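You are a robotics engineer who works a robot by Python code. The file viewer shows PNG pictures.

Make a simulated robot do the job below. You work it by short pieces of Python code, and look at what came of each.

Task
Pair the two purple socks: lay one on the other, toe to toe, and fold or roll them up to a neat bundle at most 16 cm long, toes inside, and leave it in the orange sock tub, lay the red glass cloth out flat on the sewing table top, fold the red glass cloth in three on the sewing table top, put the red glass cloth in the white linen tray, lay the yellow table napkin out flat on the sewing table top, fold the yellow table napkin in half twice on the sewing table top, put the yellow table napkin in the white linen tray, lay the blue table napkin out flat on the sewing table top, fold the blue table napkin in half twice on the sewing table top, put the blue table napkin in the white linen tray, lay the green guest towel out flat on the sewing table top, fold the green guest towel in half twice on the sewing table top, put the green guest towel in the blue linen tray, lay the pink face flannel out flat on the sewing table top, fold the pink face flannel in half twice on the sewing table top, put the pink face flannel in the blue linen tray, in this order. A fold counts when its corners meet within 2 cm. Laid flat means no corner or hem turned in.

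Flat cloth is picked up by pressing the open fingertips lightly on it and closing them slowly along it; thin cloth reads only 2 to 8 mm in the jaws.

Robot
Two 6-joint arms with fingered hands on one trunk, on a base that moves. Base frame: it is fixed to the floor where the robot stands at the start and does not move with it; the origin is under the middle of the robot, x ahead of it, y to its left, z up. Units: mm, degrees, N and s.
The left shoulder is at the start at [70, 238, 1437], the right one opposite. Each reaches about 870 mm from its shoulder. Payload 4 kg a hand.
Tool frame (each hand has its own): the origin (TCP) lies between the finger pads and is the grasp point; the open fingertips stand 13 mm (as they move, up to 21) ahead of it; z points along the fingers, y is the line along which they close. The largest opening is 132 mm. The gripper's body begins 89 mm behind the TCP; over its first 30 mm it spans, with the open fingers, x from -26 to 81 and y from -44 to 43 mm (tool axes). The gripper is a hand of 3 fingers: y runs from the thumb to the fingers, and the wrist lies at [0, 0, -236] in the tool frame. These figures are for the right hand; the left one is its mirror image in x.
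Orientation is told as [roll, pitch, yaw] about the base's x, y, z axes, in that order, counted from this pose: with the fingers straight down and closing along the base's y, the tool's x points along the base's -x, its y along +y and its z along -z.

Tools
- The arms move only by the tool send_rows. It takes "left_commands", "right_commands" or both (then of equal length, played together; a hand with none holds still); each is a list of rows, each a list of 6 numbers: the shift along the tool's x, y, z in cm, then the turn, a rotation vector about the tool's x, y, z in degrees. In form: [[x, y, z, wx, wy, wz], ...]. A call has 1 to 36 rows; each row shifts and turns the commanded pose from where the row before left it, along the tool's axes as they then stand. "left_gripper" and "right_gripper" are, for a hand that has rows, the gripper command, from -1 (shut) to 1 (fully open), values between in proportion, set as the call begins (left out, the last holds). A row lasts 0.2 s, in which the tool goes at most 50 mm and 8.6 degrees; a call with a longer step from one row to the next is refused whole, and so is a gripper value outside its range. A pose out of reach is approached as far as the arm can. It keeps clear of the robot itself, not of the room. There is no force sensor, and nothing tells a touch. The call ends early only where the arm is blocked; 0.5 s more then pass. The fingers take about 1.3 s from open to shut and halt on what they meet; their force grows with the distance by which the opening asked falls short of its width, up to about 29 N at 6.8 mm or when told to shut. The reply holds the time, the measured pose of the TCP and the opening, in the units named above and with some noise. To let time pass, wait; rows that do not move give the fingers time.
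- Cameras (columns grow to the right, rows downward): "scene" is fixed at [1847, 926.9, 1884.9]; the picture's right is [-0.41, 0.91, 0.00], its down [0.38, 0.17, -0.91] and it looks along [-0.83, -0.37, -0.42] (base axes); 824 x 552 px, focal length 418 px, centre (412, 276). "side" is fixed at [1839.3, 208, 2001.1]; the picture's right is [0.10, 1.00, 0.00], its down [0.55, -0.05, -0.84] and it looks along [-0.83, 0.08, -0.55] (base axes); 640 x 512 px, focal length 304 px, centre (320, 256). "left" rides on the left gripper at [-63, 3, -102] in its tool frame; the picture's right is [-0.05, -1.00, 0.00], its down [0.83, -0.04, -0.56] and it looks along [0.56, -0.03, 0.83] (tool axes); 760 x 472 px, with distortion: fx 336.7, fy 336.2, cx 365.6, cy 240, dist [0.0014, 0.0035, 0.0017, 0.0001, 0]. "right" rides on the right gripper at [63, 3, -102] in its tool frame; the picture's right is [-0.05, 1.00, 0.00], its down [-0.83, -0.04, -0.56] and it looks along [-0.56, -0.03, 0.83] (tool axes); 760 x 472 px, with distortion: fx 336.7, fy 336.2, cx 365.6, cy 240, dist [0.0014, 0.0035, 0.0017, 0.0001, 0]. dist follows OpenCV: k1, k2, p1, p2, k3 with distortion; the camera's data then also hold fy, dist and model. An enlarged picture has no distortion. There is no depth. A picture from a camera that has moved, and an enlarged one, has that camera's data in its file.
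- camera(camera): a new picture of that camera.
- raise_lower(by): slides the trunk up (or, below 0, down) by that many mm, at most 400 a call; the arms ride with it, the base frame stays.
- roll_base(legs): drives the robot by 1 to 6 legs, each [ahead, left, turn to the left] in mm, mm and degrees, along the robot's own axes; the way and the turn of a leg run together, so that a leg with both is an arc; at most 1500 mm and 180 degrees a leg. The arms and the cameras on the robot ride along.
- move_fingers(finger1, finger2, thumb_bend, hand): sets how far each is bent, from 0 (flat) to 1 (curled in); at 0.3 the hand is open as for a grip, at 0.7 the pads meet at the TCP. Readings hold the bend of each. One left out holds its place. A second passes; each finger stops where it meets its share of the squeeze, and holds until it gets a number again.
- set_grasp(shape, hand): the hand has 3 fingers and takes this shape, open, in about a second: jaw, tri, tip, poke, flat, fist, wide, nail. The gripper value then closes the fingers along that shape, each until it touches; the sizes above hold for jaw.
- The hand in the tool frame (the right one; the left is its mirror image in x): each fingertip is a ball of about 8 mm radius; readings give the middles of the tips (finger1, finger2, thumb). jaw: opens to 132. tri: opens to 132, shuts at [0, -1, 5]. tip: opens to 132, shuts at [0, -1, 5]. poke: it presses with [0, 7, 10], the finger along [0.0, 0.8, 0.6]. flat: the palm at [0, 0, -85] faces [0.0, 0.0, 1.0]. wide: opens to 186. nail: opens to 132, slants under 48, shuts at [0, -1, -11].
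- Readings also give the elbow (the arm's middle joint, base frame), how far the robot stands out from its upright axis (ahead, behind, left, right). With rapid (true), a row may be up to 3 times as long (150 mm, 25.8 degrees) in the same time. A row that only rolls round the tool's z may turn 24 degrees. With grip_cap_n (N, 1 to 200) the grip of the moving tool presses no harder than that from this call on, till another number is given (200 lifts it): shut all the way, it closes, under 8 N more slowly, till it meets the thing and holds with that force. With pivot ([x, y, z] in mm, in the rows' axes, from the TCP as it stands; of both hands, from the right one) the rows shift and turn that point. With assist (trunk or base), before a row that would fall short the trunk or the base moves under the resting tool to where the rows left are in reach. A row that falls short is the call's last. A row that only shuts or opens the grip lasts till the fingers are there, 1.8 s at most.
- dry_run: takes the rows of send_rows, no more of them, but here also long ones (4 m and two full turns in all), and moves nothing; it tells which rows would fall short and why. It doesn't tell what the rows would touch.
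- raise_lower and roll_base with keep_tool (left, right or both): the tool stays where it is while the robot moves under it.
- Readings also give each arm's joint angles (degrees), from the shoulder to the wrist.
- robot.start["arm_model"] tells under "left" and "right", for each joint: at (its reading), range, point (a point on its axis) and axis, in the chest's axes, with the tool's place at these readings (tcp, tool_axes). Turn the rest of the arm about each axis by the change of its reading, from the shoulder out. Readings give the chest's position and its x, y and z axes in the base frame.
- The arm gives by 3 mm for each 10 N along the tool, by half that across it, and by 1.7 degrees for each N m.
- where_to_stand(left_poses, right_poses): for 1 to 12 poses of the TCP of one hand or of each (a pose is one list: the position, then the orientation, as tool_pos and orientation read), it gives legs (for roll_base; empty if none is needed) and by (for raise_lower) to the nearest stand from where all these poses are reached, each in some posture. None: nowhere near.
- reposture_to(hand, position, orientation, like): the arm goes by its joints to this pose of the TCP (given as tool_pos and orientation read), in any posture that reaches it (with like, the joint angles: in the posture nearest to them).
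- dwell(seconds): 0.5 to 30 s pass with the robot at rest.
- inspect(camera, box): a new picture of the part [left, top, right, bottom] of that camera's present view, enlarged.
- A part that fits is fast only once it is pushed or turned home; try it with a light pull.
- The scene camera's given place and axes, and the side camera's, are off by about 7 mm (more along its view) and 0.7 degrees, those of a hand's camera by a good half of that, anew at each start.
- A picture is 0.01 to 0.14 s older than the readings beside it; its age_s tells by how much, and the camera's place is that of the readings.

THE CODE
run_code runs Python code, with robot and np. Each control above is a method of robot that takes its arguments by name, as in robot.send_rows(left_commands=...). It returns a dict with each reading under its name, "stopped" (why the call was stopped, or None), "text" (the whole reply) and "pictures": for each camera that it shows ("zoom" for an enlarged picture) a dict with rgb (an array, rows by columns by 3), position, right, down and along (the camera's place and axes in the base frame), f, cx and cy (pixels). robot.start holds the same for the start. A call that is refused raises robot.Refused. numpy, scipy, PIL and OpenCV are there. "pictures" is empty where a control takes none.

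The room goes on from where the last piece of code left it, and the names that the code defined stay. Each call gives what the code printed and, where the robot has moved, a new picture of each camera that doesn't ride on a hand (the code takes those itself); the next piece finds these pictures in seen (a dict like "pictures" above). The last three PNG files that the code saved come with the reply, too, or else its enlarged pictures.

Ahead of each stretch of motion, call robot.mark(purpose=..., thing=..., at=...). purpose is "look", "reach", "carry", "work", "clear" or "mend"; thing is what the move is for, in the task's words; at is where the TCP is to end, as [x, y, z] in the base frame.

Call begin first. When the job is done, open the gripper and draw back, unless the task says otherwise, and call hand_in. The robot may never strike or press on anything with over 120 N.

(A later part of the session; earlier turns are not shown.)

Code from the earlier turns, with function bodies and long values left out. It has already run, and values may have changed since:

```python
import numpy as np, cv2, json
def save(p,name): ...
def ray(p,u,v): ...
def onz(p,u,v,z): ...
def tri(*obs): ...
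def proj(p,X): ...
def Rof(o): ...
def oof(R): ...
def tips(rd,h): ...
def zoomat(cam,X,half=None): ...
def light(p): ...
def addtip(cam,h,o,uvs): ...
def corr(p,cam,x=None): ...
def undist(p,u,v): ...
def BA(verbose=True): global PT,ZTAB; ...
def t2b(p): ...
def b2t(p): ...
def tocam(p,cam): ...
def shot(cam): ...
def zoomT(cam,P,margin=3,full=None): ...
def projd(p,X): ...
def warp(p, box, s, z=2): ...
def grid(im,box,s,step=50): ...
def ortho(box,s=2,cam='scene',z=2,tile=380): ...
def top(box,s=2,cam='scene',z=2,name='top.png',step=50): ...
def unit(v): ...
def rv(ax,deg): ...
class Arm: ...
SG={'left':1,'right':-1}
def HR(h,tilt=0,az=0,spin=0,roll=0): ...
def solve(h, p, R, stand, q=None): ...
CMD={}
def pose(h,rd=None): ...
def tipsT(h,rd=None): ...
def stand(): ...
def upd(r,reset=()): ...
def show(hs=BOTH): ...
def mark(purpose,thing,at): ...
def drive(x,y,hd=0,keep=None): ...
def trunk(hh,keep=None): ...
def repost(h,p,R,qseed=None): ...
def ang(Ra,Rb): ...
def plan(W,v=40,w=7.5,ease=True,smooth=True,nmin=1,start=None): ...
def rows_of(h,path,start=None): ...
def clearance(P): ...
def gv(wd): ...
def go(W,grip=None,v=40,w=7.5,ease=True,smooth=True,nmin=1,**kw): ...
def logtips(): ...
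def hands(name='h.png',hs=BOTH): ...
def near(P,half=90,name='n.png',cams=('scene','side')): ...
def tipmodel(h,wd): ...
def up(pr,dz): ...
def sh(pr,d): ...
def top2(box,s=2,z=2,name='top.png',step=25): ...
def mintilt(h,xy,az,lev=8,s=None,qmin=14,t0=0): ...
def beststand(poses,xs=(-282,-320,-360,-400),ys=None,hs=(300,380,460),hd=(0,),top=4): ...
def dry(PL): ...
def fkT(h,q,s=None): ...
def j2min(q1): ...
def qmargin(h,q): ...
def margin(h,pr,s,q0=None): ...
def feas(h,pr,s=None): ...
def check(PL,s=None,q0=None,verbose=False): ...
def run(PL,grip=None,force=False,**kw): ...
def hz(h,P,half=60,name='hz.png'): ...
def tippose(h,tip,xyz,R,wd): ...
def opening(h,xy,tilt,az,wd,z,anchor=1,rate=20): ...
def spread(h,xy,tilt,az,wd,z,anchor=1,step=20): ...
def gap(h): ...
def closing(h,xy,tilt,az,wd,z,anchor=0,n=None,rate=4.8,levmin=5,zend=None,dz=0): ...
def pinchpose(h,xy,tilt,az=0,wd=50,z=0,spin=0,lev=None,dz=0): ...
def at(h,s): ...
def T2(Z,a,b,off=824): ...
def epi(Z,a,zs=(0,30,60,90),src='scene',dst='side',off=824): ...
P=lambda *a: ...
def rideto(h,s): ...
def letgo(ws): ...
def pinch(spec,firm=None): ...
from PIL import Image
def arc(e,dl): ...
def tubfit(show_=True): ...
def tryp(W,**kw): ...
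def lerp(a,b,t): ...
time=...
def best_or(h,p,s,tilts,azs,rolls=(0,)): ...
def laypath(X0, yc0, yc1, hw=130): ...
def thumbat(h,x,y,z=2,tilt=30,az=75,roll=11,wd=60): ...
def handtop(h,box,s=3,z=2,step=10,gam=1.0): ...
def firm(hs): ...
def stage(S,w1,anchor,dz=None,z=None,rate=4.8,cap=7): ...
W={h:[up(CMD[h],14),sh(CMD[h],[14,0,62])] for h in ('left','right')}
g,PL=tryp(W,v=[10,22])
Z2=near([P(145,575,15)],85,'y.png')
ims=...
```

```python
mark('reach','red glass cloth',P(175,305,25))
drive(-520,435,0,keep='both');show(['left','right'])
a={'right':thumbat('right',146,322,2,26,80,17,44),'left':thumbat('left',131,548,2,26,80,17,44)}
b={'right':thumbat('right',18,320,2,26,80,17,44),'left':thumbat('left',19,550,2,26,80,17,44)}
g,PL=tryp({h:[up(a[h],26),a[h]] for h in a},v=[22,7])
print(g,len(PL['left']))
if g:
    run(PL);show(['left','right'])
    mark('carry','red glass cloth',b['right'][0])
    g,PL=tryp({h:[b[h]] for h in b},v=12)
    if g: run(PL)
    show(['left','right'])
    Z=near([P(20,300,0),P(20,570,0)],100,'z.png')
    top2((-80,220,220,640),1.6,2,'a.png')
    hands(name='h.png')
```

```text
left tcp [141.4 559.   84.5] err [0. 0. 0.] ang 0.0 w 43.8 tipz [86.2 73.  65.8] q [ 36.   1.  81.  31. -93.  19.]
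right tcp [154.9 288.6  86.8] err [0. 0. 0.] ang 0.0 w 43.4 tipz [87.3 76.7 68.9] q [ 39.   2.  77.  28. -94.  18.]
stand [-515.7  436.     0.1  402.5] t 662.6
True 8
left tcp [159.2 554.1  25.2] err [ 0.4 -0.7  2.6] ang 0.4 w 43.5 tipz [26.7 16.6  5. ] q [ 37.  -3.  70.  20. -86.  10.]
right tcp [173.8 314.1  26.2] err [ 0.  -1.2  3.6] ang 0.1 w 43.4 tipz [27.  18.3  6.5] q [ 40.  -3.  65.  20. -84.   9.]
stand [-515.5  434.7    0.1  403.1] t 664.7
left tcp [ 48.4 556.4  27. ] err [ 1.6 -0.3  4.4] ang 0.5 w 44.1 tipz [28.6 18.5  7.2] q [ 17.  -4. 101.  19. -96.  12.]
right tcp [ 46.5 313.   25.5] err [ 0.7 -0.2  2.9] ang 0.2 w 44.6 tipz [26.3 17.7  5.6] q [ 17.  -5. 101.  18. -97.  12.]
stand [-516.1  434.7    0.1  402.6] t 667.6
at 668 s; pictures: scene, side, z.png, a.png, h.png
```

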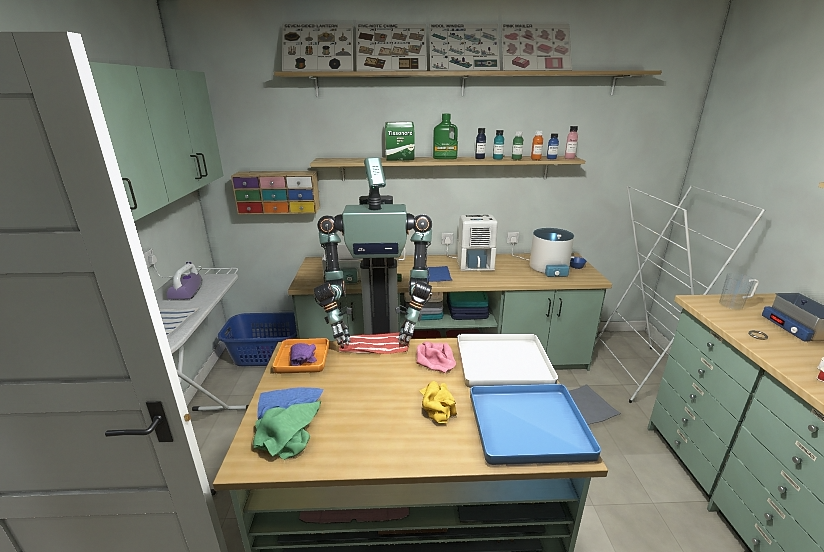

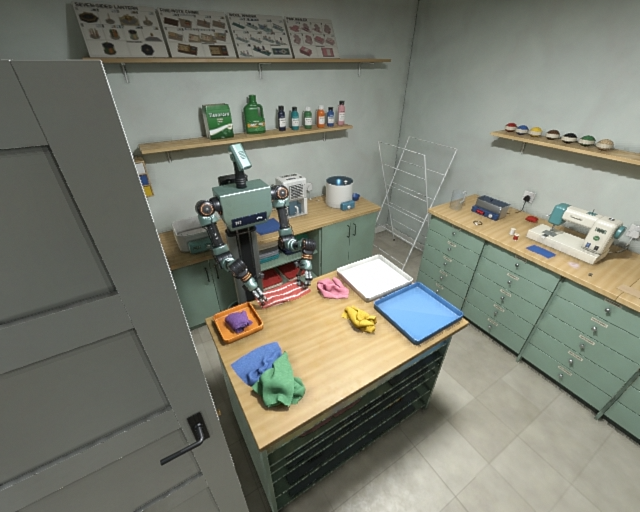

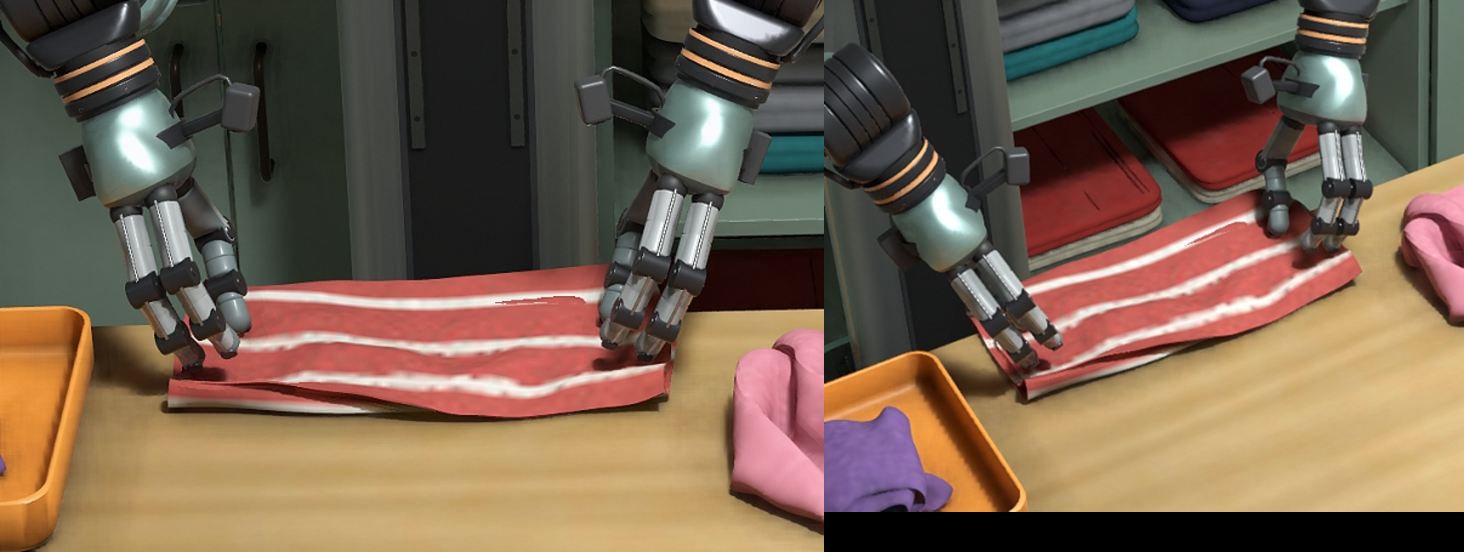

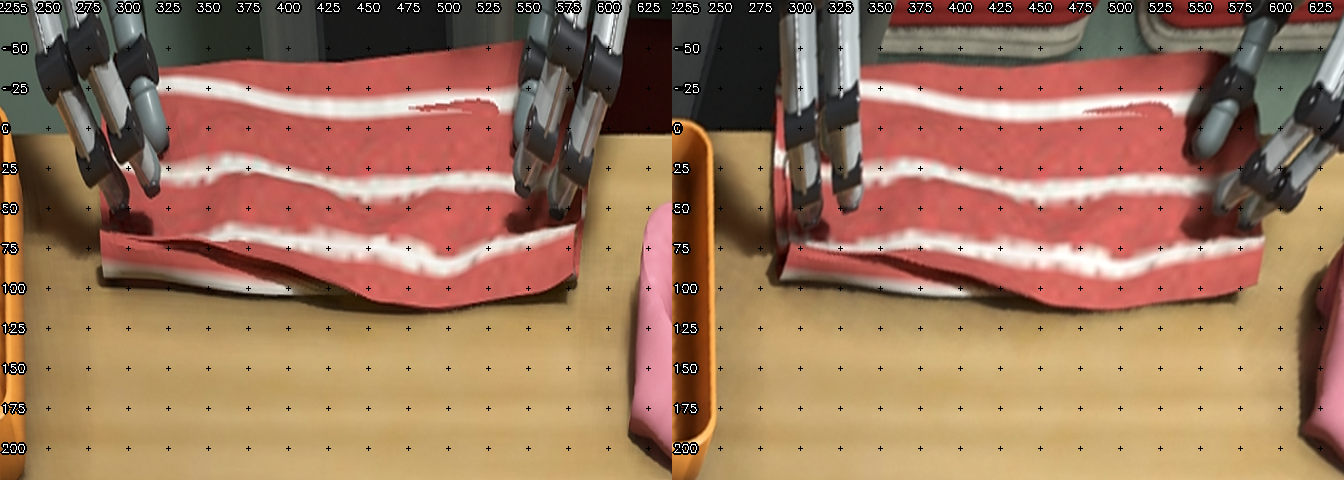

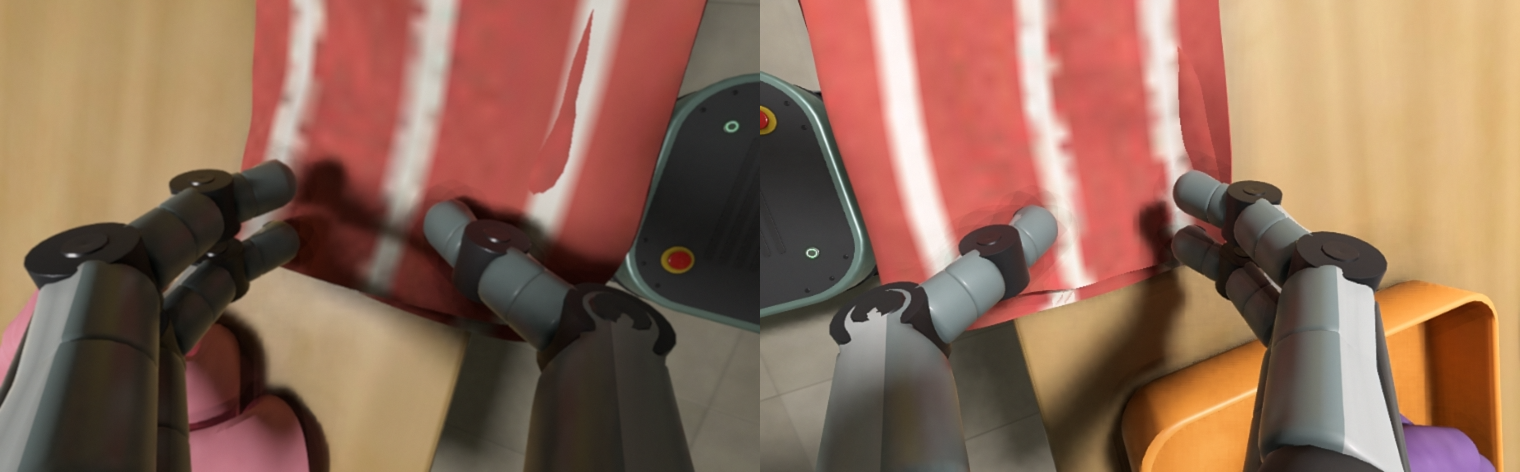

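```python
RG={h:HR(h,35,88,0,68) for h in ('left','right')}
G={'right':(P(-15,316,7),RG['right']),'left':(P(-16,550,7),RG['left'])}
def back(pr,d): return pr[0]-pr[1][:,2]*d,pr[1]
W={h:[up(CMD[h],22),(P(-20,G[h][0][1]-SG[h]*0,66),HR(h,30,84,0,40)),(back(G[h],70)[0]+[0,0,12],HR(h,35,88,0,64)),back(G[h],52)] for h in G}
print(SG,[w[0].round() for w in W['right']])
g,PL=tryp(W,v=[14,30,25,15])
print(g,len(PL['left']))
if g:
    mark('reach','red glass cloth',G['right'][0]);run(PL,grip={'left':58,'right':58})
    show(['left','right']);print(tipsT('right'))
    Z=near([P(-10,300,0),P(-10,570,0)],100,'z.png')
    hands(name='h.png')
```

```text
{'left': 1, 'right': -1} [array([ 46., 313.,  45.]), array([-20., 316.,  66.]), array([-70., 278.,  40.]), array([-56., 288.,  23.])]
True 11
left tcp [-57.8 578.1  23.4] err [-1.3 -0.3  0.4] ang 0.3 w 57.8 tipz [ 51.2  46.  -20.7] q [-26.  11. 120.  63. -36. -43.]
right tcp [-56.3 286.2  23.9] err [-0.8 -1.4  0.9] ang 0.5 w 57.5 tipz [ 50.7  45.2 -20.7] q [-25.  12. 119.  63. -36. -43.]
stand [-516.7  435.3    0.1  402.8] t 670.2
[[-44.  298.3  58.7]
 [-32.4 278.6  53.2]
 [-67.7 289.2 -12.7]]
at 670 s; pictures: scene, side, z.png, h.png
```

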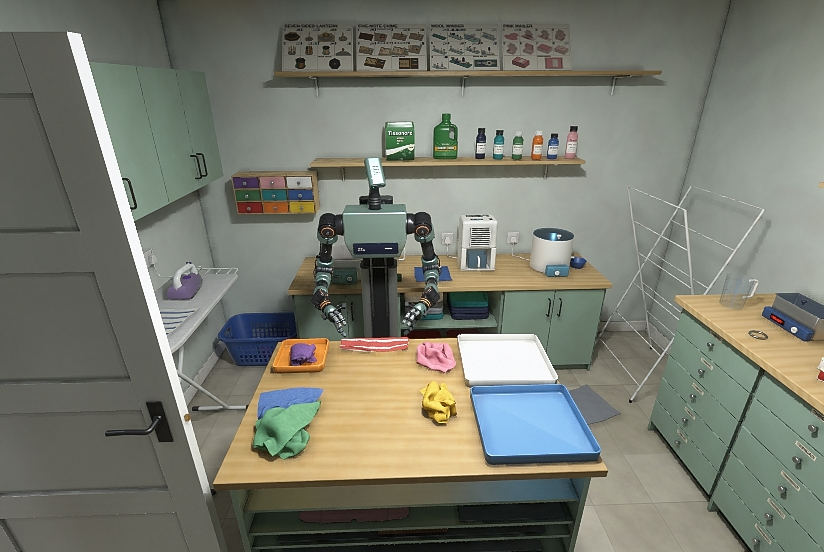

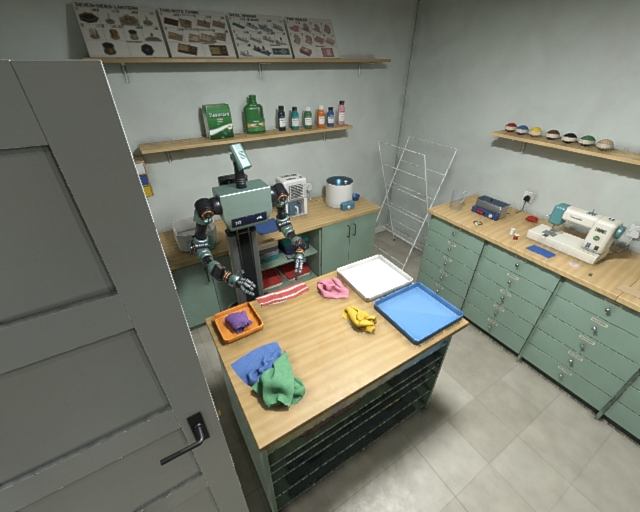

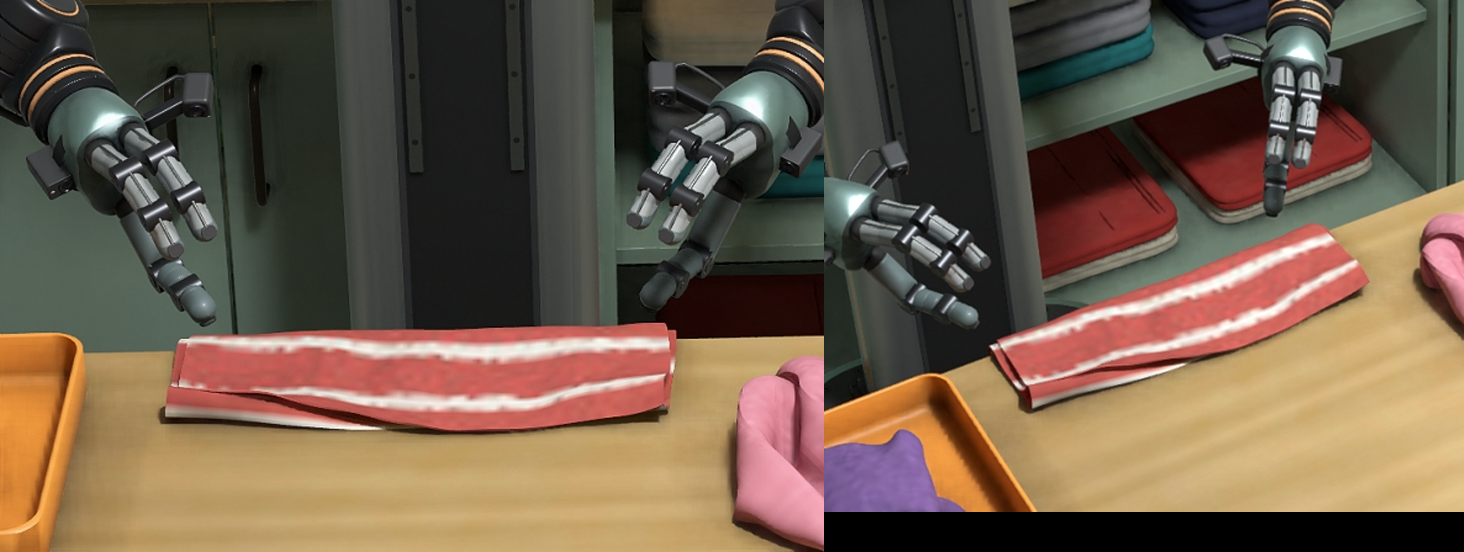

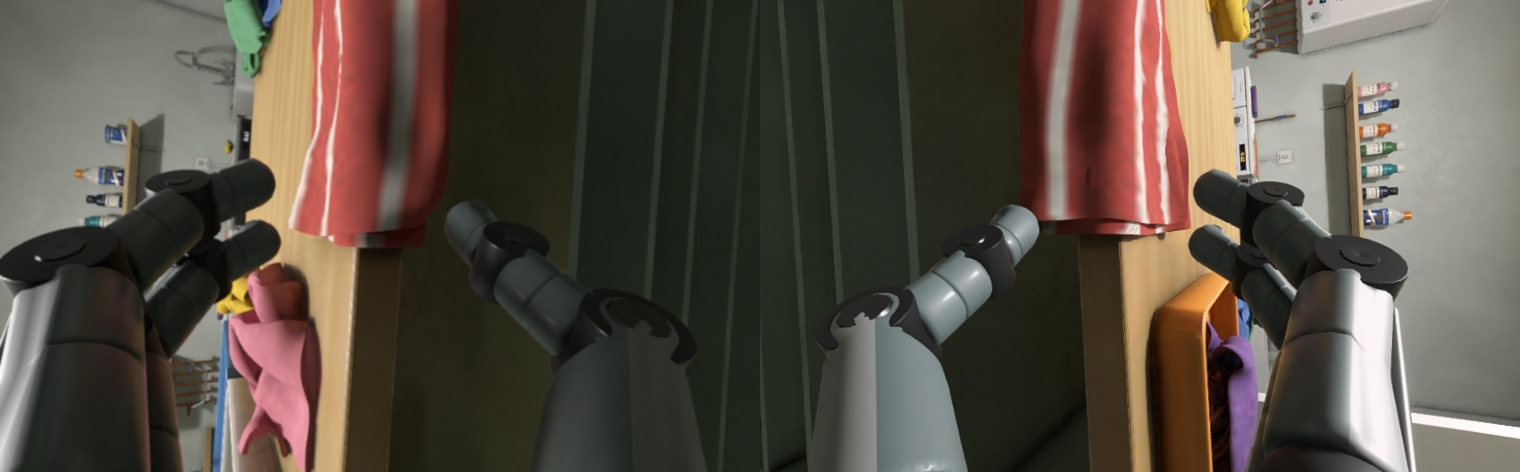

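```python
time.sleep(1)
ZH={}
ims=[]
for h,box in (('left',[260,60,540,340]),('right',[200,60,480,340])):
    r=robot.inspect(camera=h,box=box);p=tocam(r['pictures']['zoom'],h);ZH[h]=p
    ims.append(np.clip(255*(p['rgb']/255.)**0.55,0,255).astype('uint8'))
print([i.shape for i in ims])
Image.fromarray(np.hstack(ims)).save('h.png')
Z=near([P(0,290,-10)],60,'z.png')
print(ZH['left'].keys())
```

```text
[(473, 760, 3), (473, 760, 3)]
dict_keys(['position', 'right', 'down', 'along', 'f', 'cx', 'cy', 'age_s', 'rgb'])
at 670 s; pictures: h.png, z.png
```

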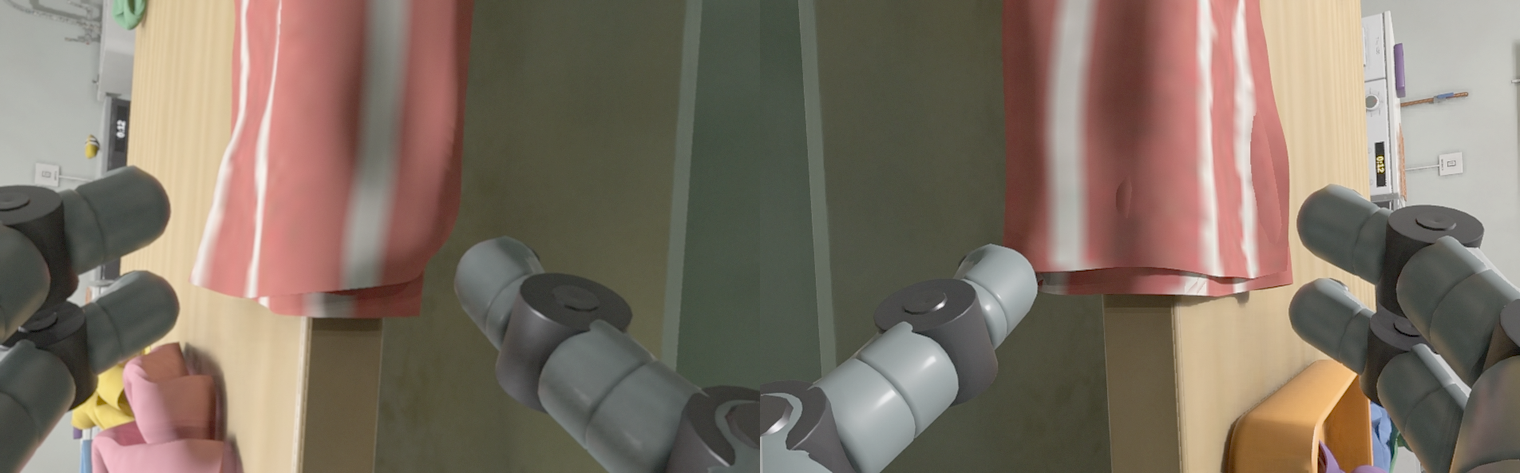

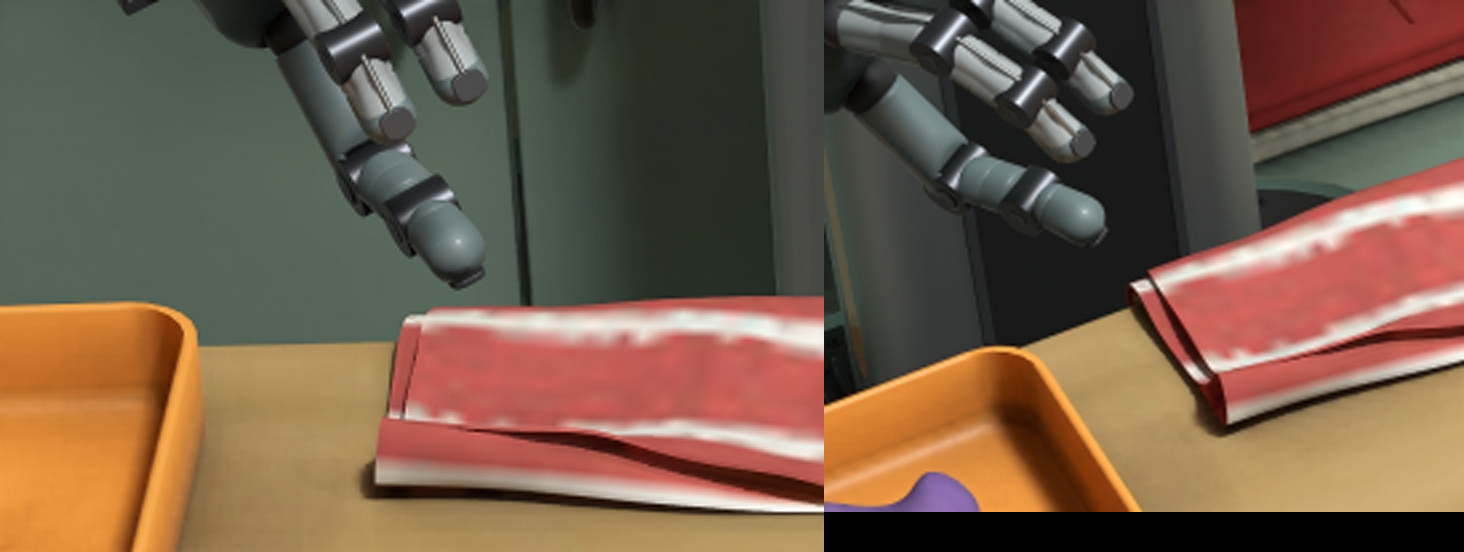

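```python
def onx(p,u,v,x):
    o,d=ray(p,u,v); return (o+d*(x-o[0])/d[0]).round(1)
def ony(p,u,v,y):
    o,d=ray(p,u,v); return (o+d*(y-o[1])/d[1]).round(1)
L,Rr_=ZH['left'],ZH['right']
print('cam',np.round(L['position']),np.round(Rr_['position']))
print('slab top',onx(L,306,330,0),'bottom',onx(L,383,330,0),onx(Rr_,1172-760,310,0),onx(Rr_,1104-760,310,0))
print('green line',[onx(L,678,300,x) for x in (30,60,100)])
print('L bottom corner',ony(L,420,316,581),[onx(L,420,316,x) for x in (-5,-15)])
print('L crest',[onx(L,462,170,x) for x in (-5,-15,-25)],[onx(L,424,268,x) for x in (-5,-15,-25)])
print('R crest',[onx(Rr_,1004-760,170,x) for x in (-5,-15,-25)])
print('R edge',ony(Rr_,1040-760,292,283),ony(Rr_,1070-760,270,289),ony(Rr_,1130-760,266,290))
```

```text
cam [-165.  579.   67.] [-170.  284.   77.]
slab top [  0.  587.8  -0.2] bottom [  0.  586.8 -27.9] [  0.  280.2  -0.9] [  0.  281.3 -26.9]
green line [array([  30. ,  566.1, -219. ]), array([  60. ,  564.1, -263. ]), array([ 100. ,  561.5, -321.8])]
L bottom corner [-24.2 581.  -26.1] [array([ -5. , 581.3, -38.8]), array([-15. , 581.1, -32.2])]
L crest [array([ -5. , 530.6, -52. ]), array([-15. , 533.6, -44.6]), array([-25. , 536.6, -37.1])] [array([ -5. , 565.2, -39.2]), array([-15. , 566.1, -32.5]), array([-25. , 566.9, -25.9])]
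R crest [array([ -5. , 334.1, -62.8]), array([-15. , 331.1, -54.4]), array([-25. , 328. , -45.9])]
R edge [-210.8  283.   108.6] [-101.5  289.    29.9] [-85.  290.   30.7]
at 670 s; pictures: none, as the robot has not moved
```

```python
def tipc(h,tip,xyz,R,wd): return np.asarray(xyz,float)-R@tipmodel(h,wd)[tip],R
RG={h:HR(h,35,88,0,74) for h in ('left','right')}
Y={'right':316,'left':549};wd=98
def TP(h,x,z,dy=0,w=wd): return tipc(h,2,[x,Y[h]+SG[h]*dy,z],RG[h],w)
W={h:[TP(h,-66,-52,22),TP(h,-45,-68,14),TP(h,0,-66,0)] for h in Y}
for h in Y: print((tipmodel(h,wd)@RG[h].T+W[h][-1][0]).round())
g,PL=tryp(W,v=[14,16,14])
print(g,len(PL['left']))
if g:
    run(PL,grip={'left':wd,'right':wd})
    show(['left','right']);print(tipsT('right'),tipsT('left'))
    hands(name='h.png')
```

```text
[[ 26. 325.  46.]
 [ 39. 305.  42.]
 [  0. 316. -66.]]
[[ 26. 540.  46.]
 [ 39. 560.  42.]
 [  0. 549. -66.]]
True 8
left tcp [ 11.6 552.2  -9. ] err [-1.1  0.4  0.3] ang 0.1 w 95.7 tipz [ 37.1  35.  -73.8] q [-14.   2. 102.  72. -35. -65.]
right tcp [ 12.3 313.5  -9.9] err [-0.3  0.3 -0.6] ang 0.3 w 96.0 tipz [ 37.7  34.1 -74.9] q [-13.   2. 102.  72. -35. -64.]
stand [-516.2  435.4    0.1  402.7] t 672.2
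[[ 26.3 325.5  45.7]
 [ 38.2 304.9  42.1]
 [ -0.5 317.4 -66.9]] [[ 25.6 540.1  45.1]
 [ 37.6 560.5  43. ]
 [ -0.  550.5 -65.8]]
at 672 s; pictures: scene, side, h.png
```

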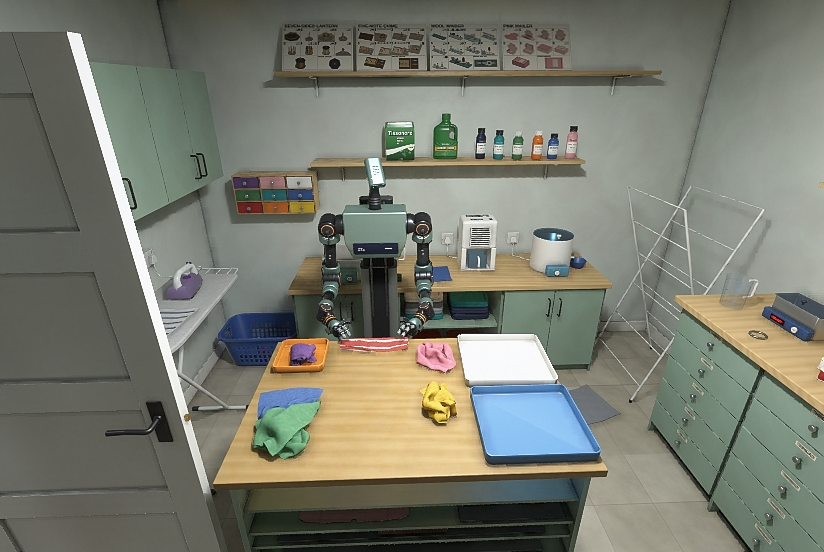

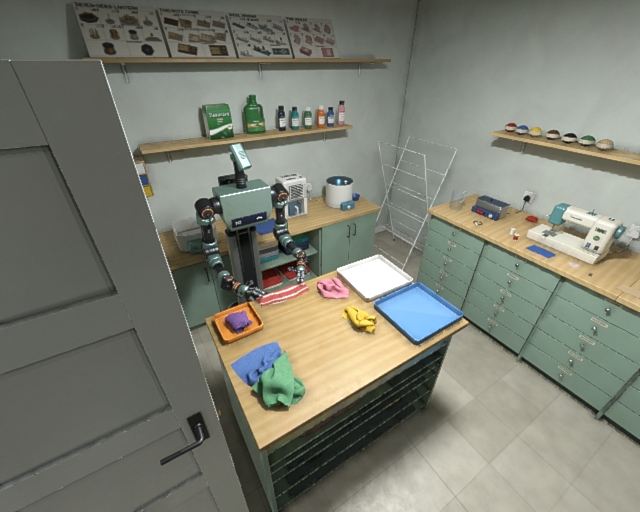

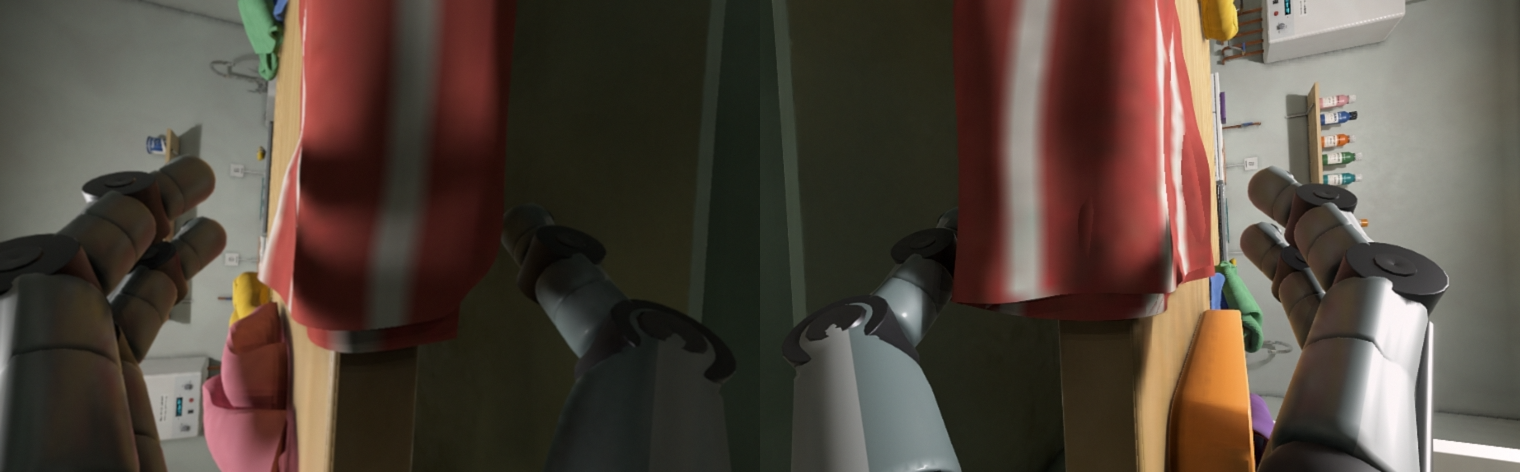

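```python
pl,pr_=shot('left'),shot('right')
print([onx(pr_,195,200,x) for x in (-5,-15,-25,-35)]);print([onx(pl,503,200,x) for x in (-5,-15,-25,-35)])
print([onx(pl,458,338,x) for x in (-5,-15,-25)])
W={h:[TP(h,-3,-48),TP(h,-15,-35),TP(h,-17,-12)] for h in Y}
g,PL=tryp(W,v=8)
if g:
    run(PL);show(['left','right']);print(tipsT('right'),tipsT('left'))
    hands(name='h.png');Z=near([P(-10,300,0),P(-10,570,0)],100,'z.png')
```

```text
[array([ -5. , 327.2, -65.4]), array([-15. , 325.5, -55.7]), array([-25. , 323.9, -46.1]), array([-35. , 322.2, -36.4])]
[array([ -5. , 536.2, -54.5]), array([-15. , 537.8, -46.2]), array([-25. , 539.4, -38. ]), array([-35. , 541. , -29.7])]
[array([ -5. , 582.8, -40. ]), array([-15. , 579.5, -33.3]), array([-25. , 576.2, -26.6])]
left tcp [ -6.  551.2  45.7] err [-1.7 -0.6  1. ] ang 0.1 w 95.7 tipz [ 91.8  89.7 -19.1] q [-17.   2. 114.  60. -39. -51.]
right tcp [ -4.3 312.4  45.8] err [-0.  -0.8  1.1] ang 0.3 w 96.0 tipz [ 93.3  89.8 -19.2] q [-17.   4. 114.  61. -39. -50.]
stand [-516.5  435.5    0.1  402.7] t 674.3
[[  9.7 324.7 101.3]
 [ 21.6 304.1  97.8]
 [-17.2 316.  -11.2]] [[  8.  539.1  99.8]
 [ 20.  559.6  97.7]
 [-17.7 549.6 -11.1]]
at 674 s; pictures: scene, side, h.png, z.png
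```

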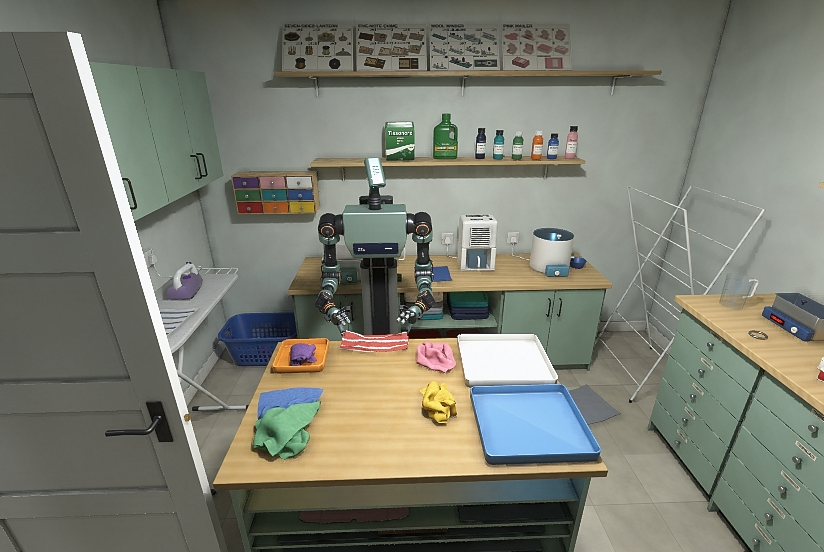

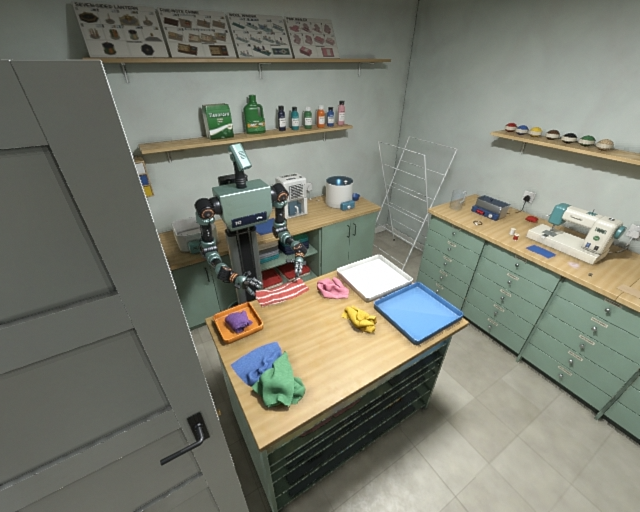

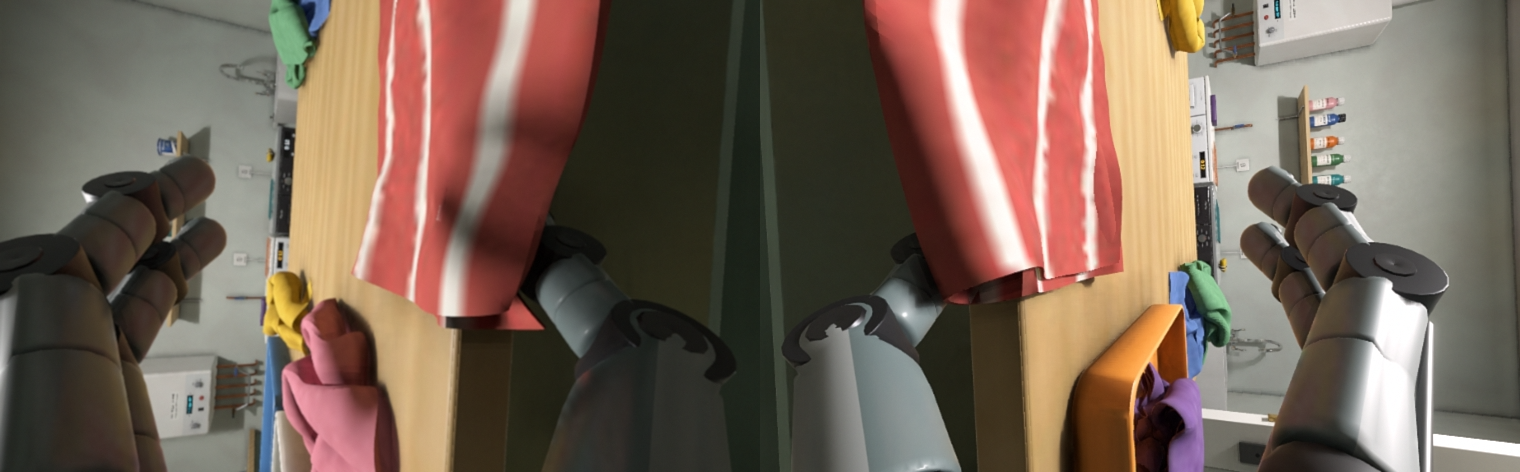

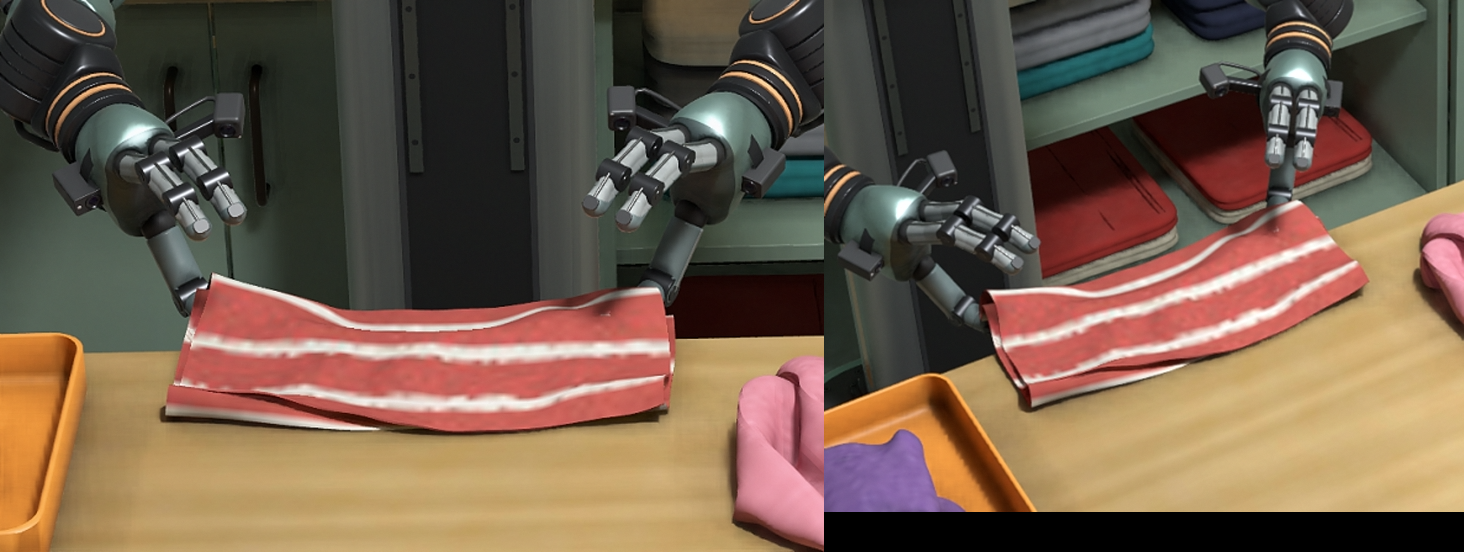

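```python
W={h:[TP(h,-22,-4,0,18)] for h in Y}
run(plan(W,v=12,nmin=5),grip={'left':18,'right':18},grip_cap_n=200)
run(plan({h:[TP(h,-22,0,0,0)] for h in Y},v=3,nmin=5),grip={'left':0,'right':0},grip_cap_n=7)
firm(['left','right']);show(['left','right'])
hands(name='h.png');Z=near([P(-10,300,0),P(-10,570,0)],100,'z.png')
```

```text
gaps {'left': array([16.5, 18.9]), 'right': array([16. , 16.8])}
left tcp [-23.4 551.3  10.9] err [-0.6 -0.   1.3] ang 0.2 w 1.1 tipz [  6.1   4.6 -11.5] q [-20.   2. 111.  69. -36. -61.]
right tcp [-23.2 313.   10.2] err [-0.4 -0.7  0.6] ang 0.2 w 0.0 tipz [ 8.1  5.  -8.9] q [-20.   3. 110.  69. -36. -61.]
stand [-516.9  435.4    0.1  402.8] t 678.5
at 679 s; pictures: scene, side, h.png, z.png
```

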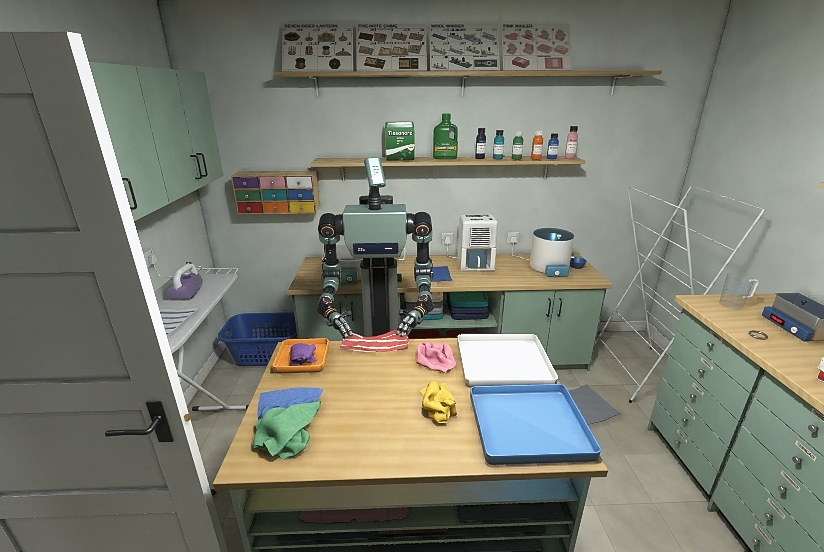

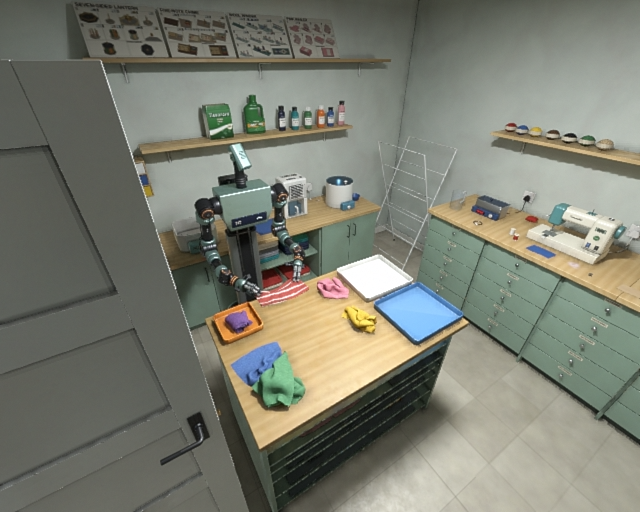

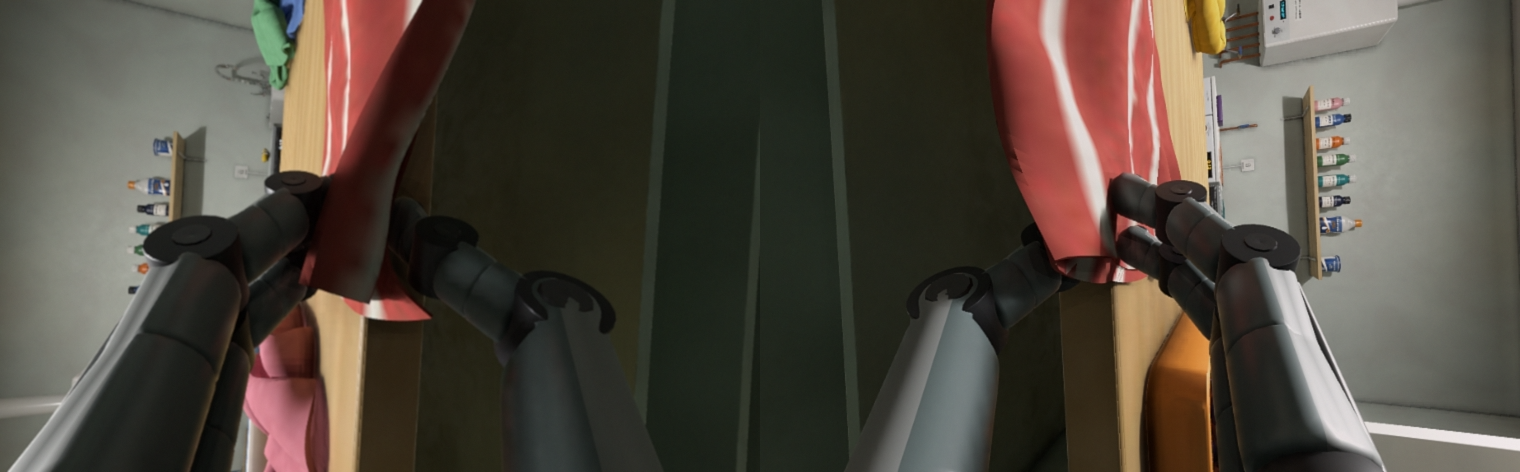

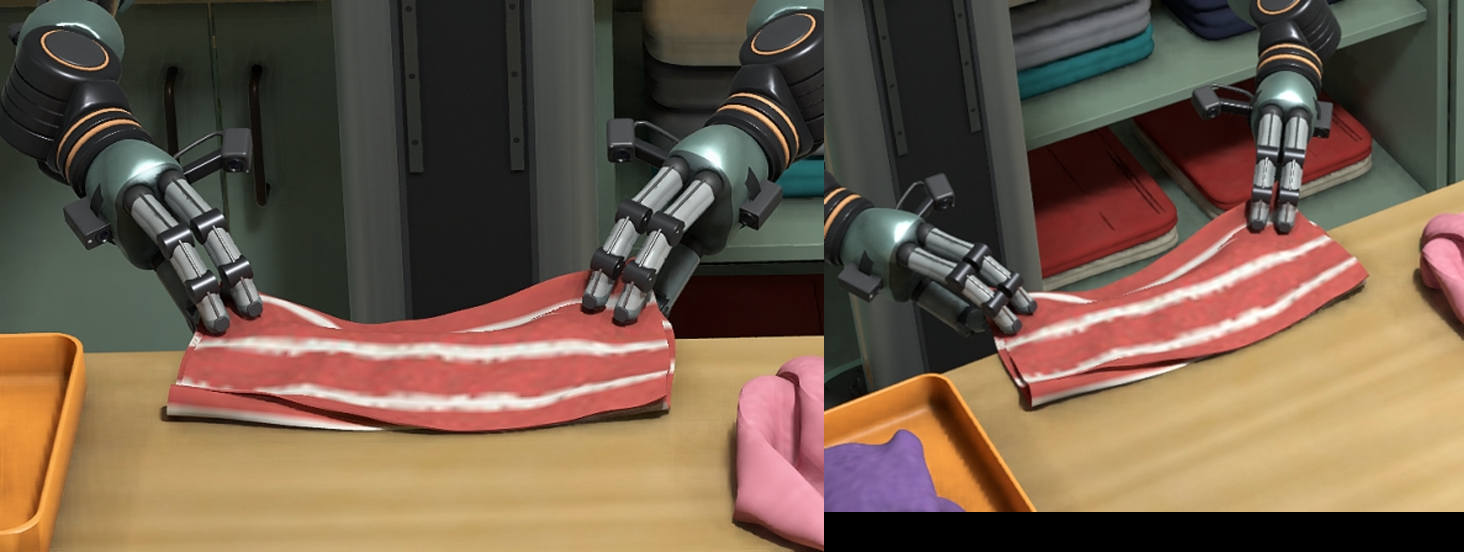

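```python
mark('carry','red glass cloth',P(222,860,25))
W={'right':[(P(-8,313,55),HR('right',35,88,0,66)),(P(40,312,125),HR('right',33,88,0,52)),(P(85,312,185),HR('right',31,88,0,42))],
   'left':[(P(-8,552,55),HR('left',35,88,0,66)),(P(40,553,125),HR('left',33,88,0,52)),(P(85,553,185),HR('left',31,88,0,42))]}
g,PL=tryp(W,v=[16,24,24])
print(g,len(PL['left']))
if g: run(PL)
time.sleep(1)
show(['left','right']);print(gap('left'),gap('right'))
Z=near([P(85,300,140),P(85,570,140)],100,'z.png')
top2((0,740,770,1170),1.2,42,'a.png');top2((0,400,770,1170),1.6,4,'b.png')
```

```text
True 11
left tcp [ 82.8 552.4 186. ] err [-2.2 -0.6  1. ] ang 0.4 w 0.6 tipz [180.7 172.2 165.8] q [ 24.  -1. 115.  29. -94.   4.]
right tcp [ 84.6 310.6 186.7] err [-0.4 -1.4  1.7] ang 0.4 w 0.0 tipz [183.1 174.4 168.3] q [ 24.   0. 114.  30. -95.   4.]
stand [-515.2  435.4    0.1  402.9] t 681.2
[17.3 17.5] [15.7 16.8]
at 682 s; pictures: scene, side, z.png, a.png, b.png
```

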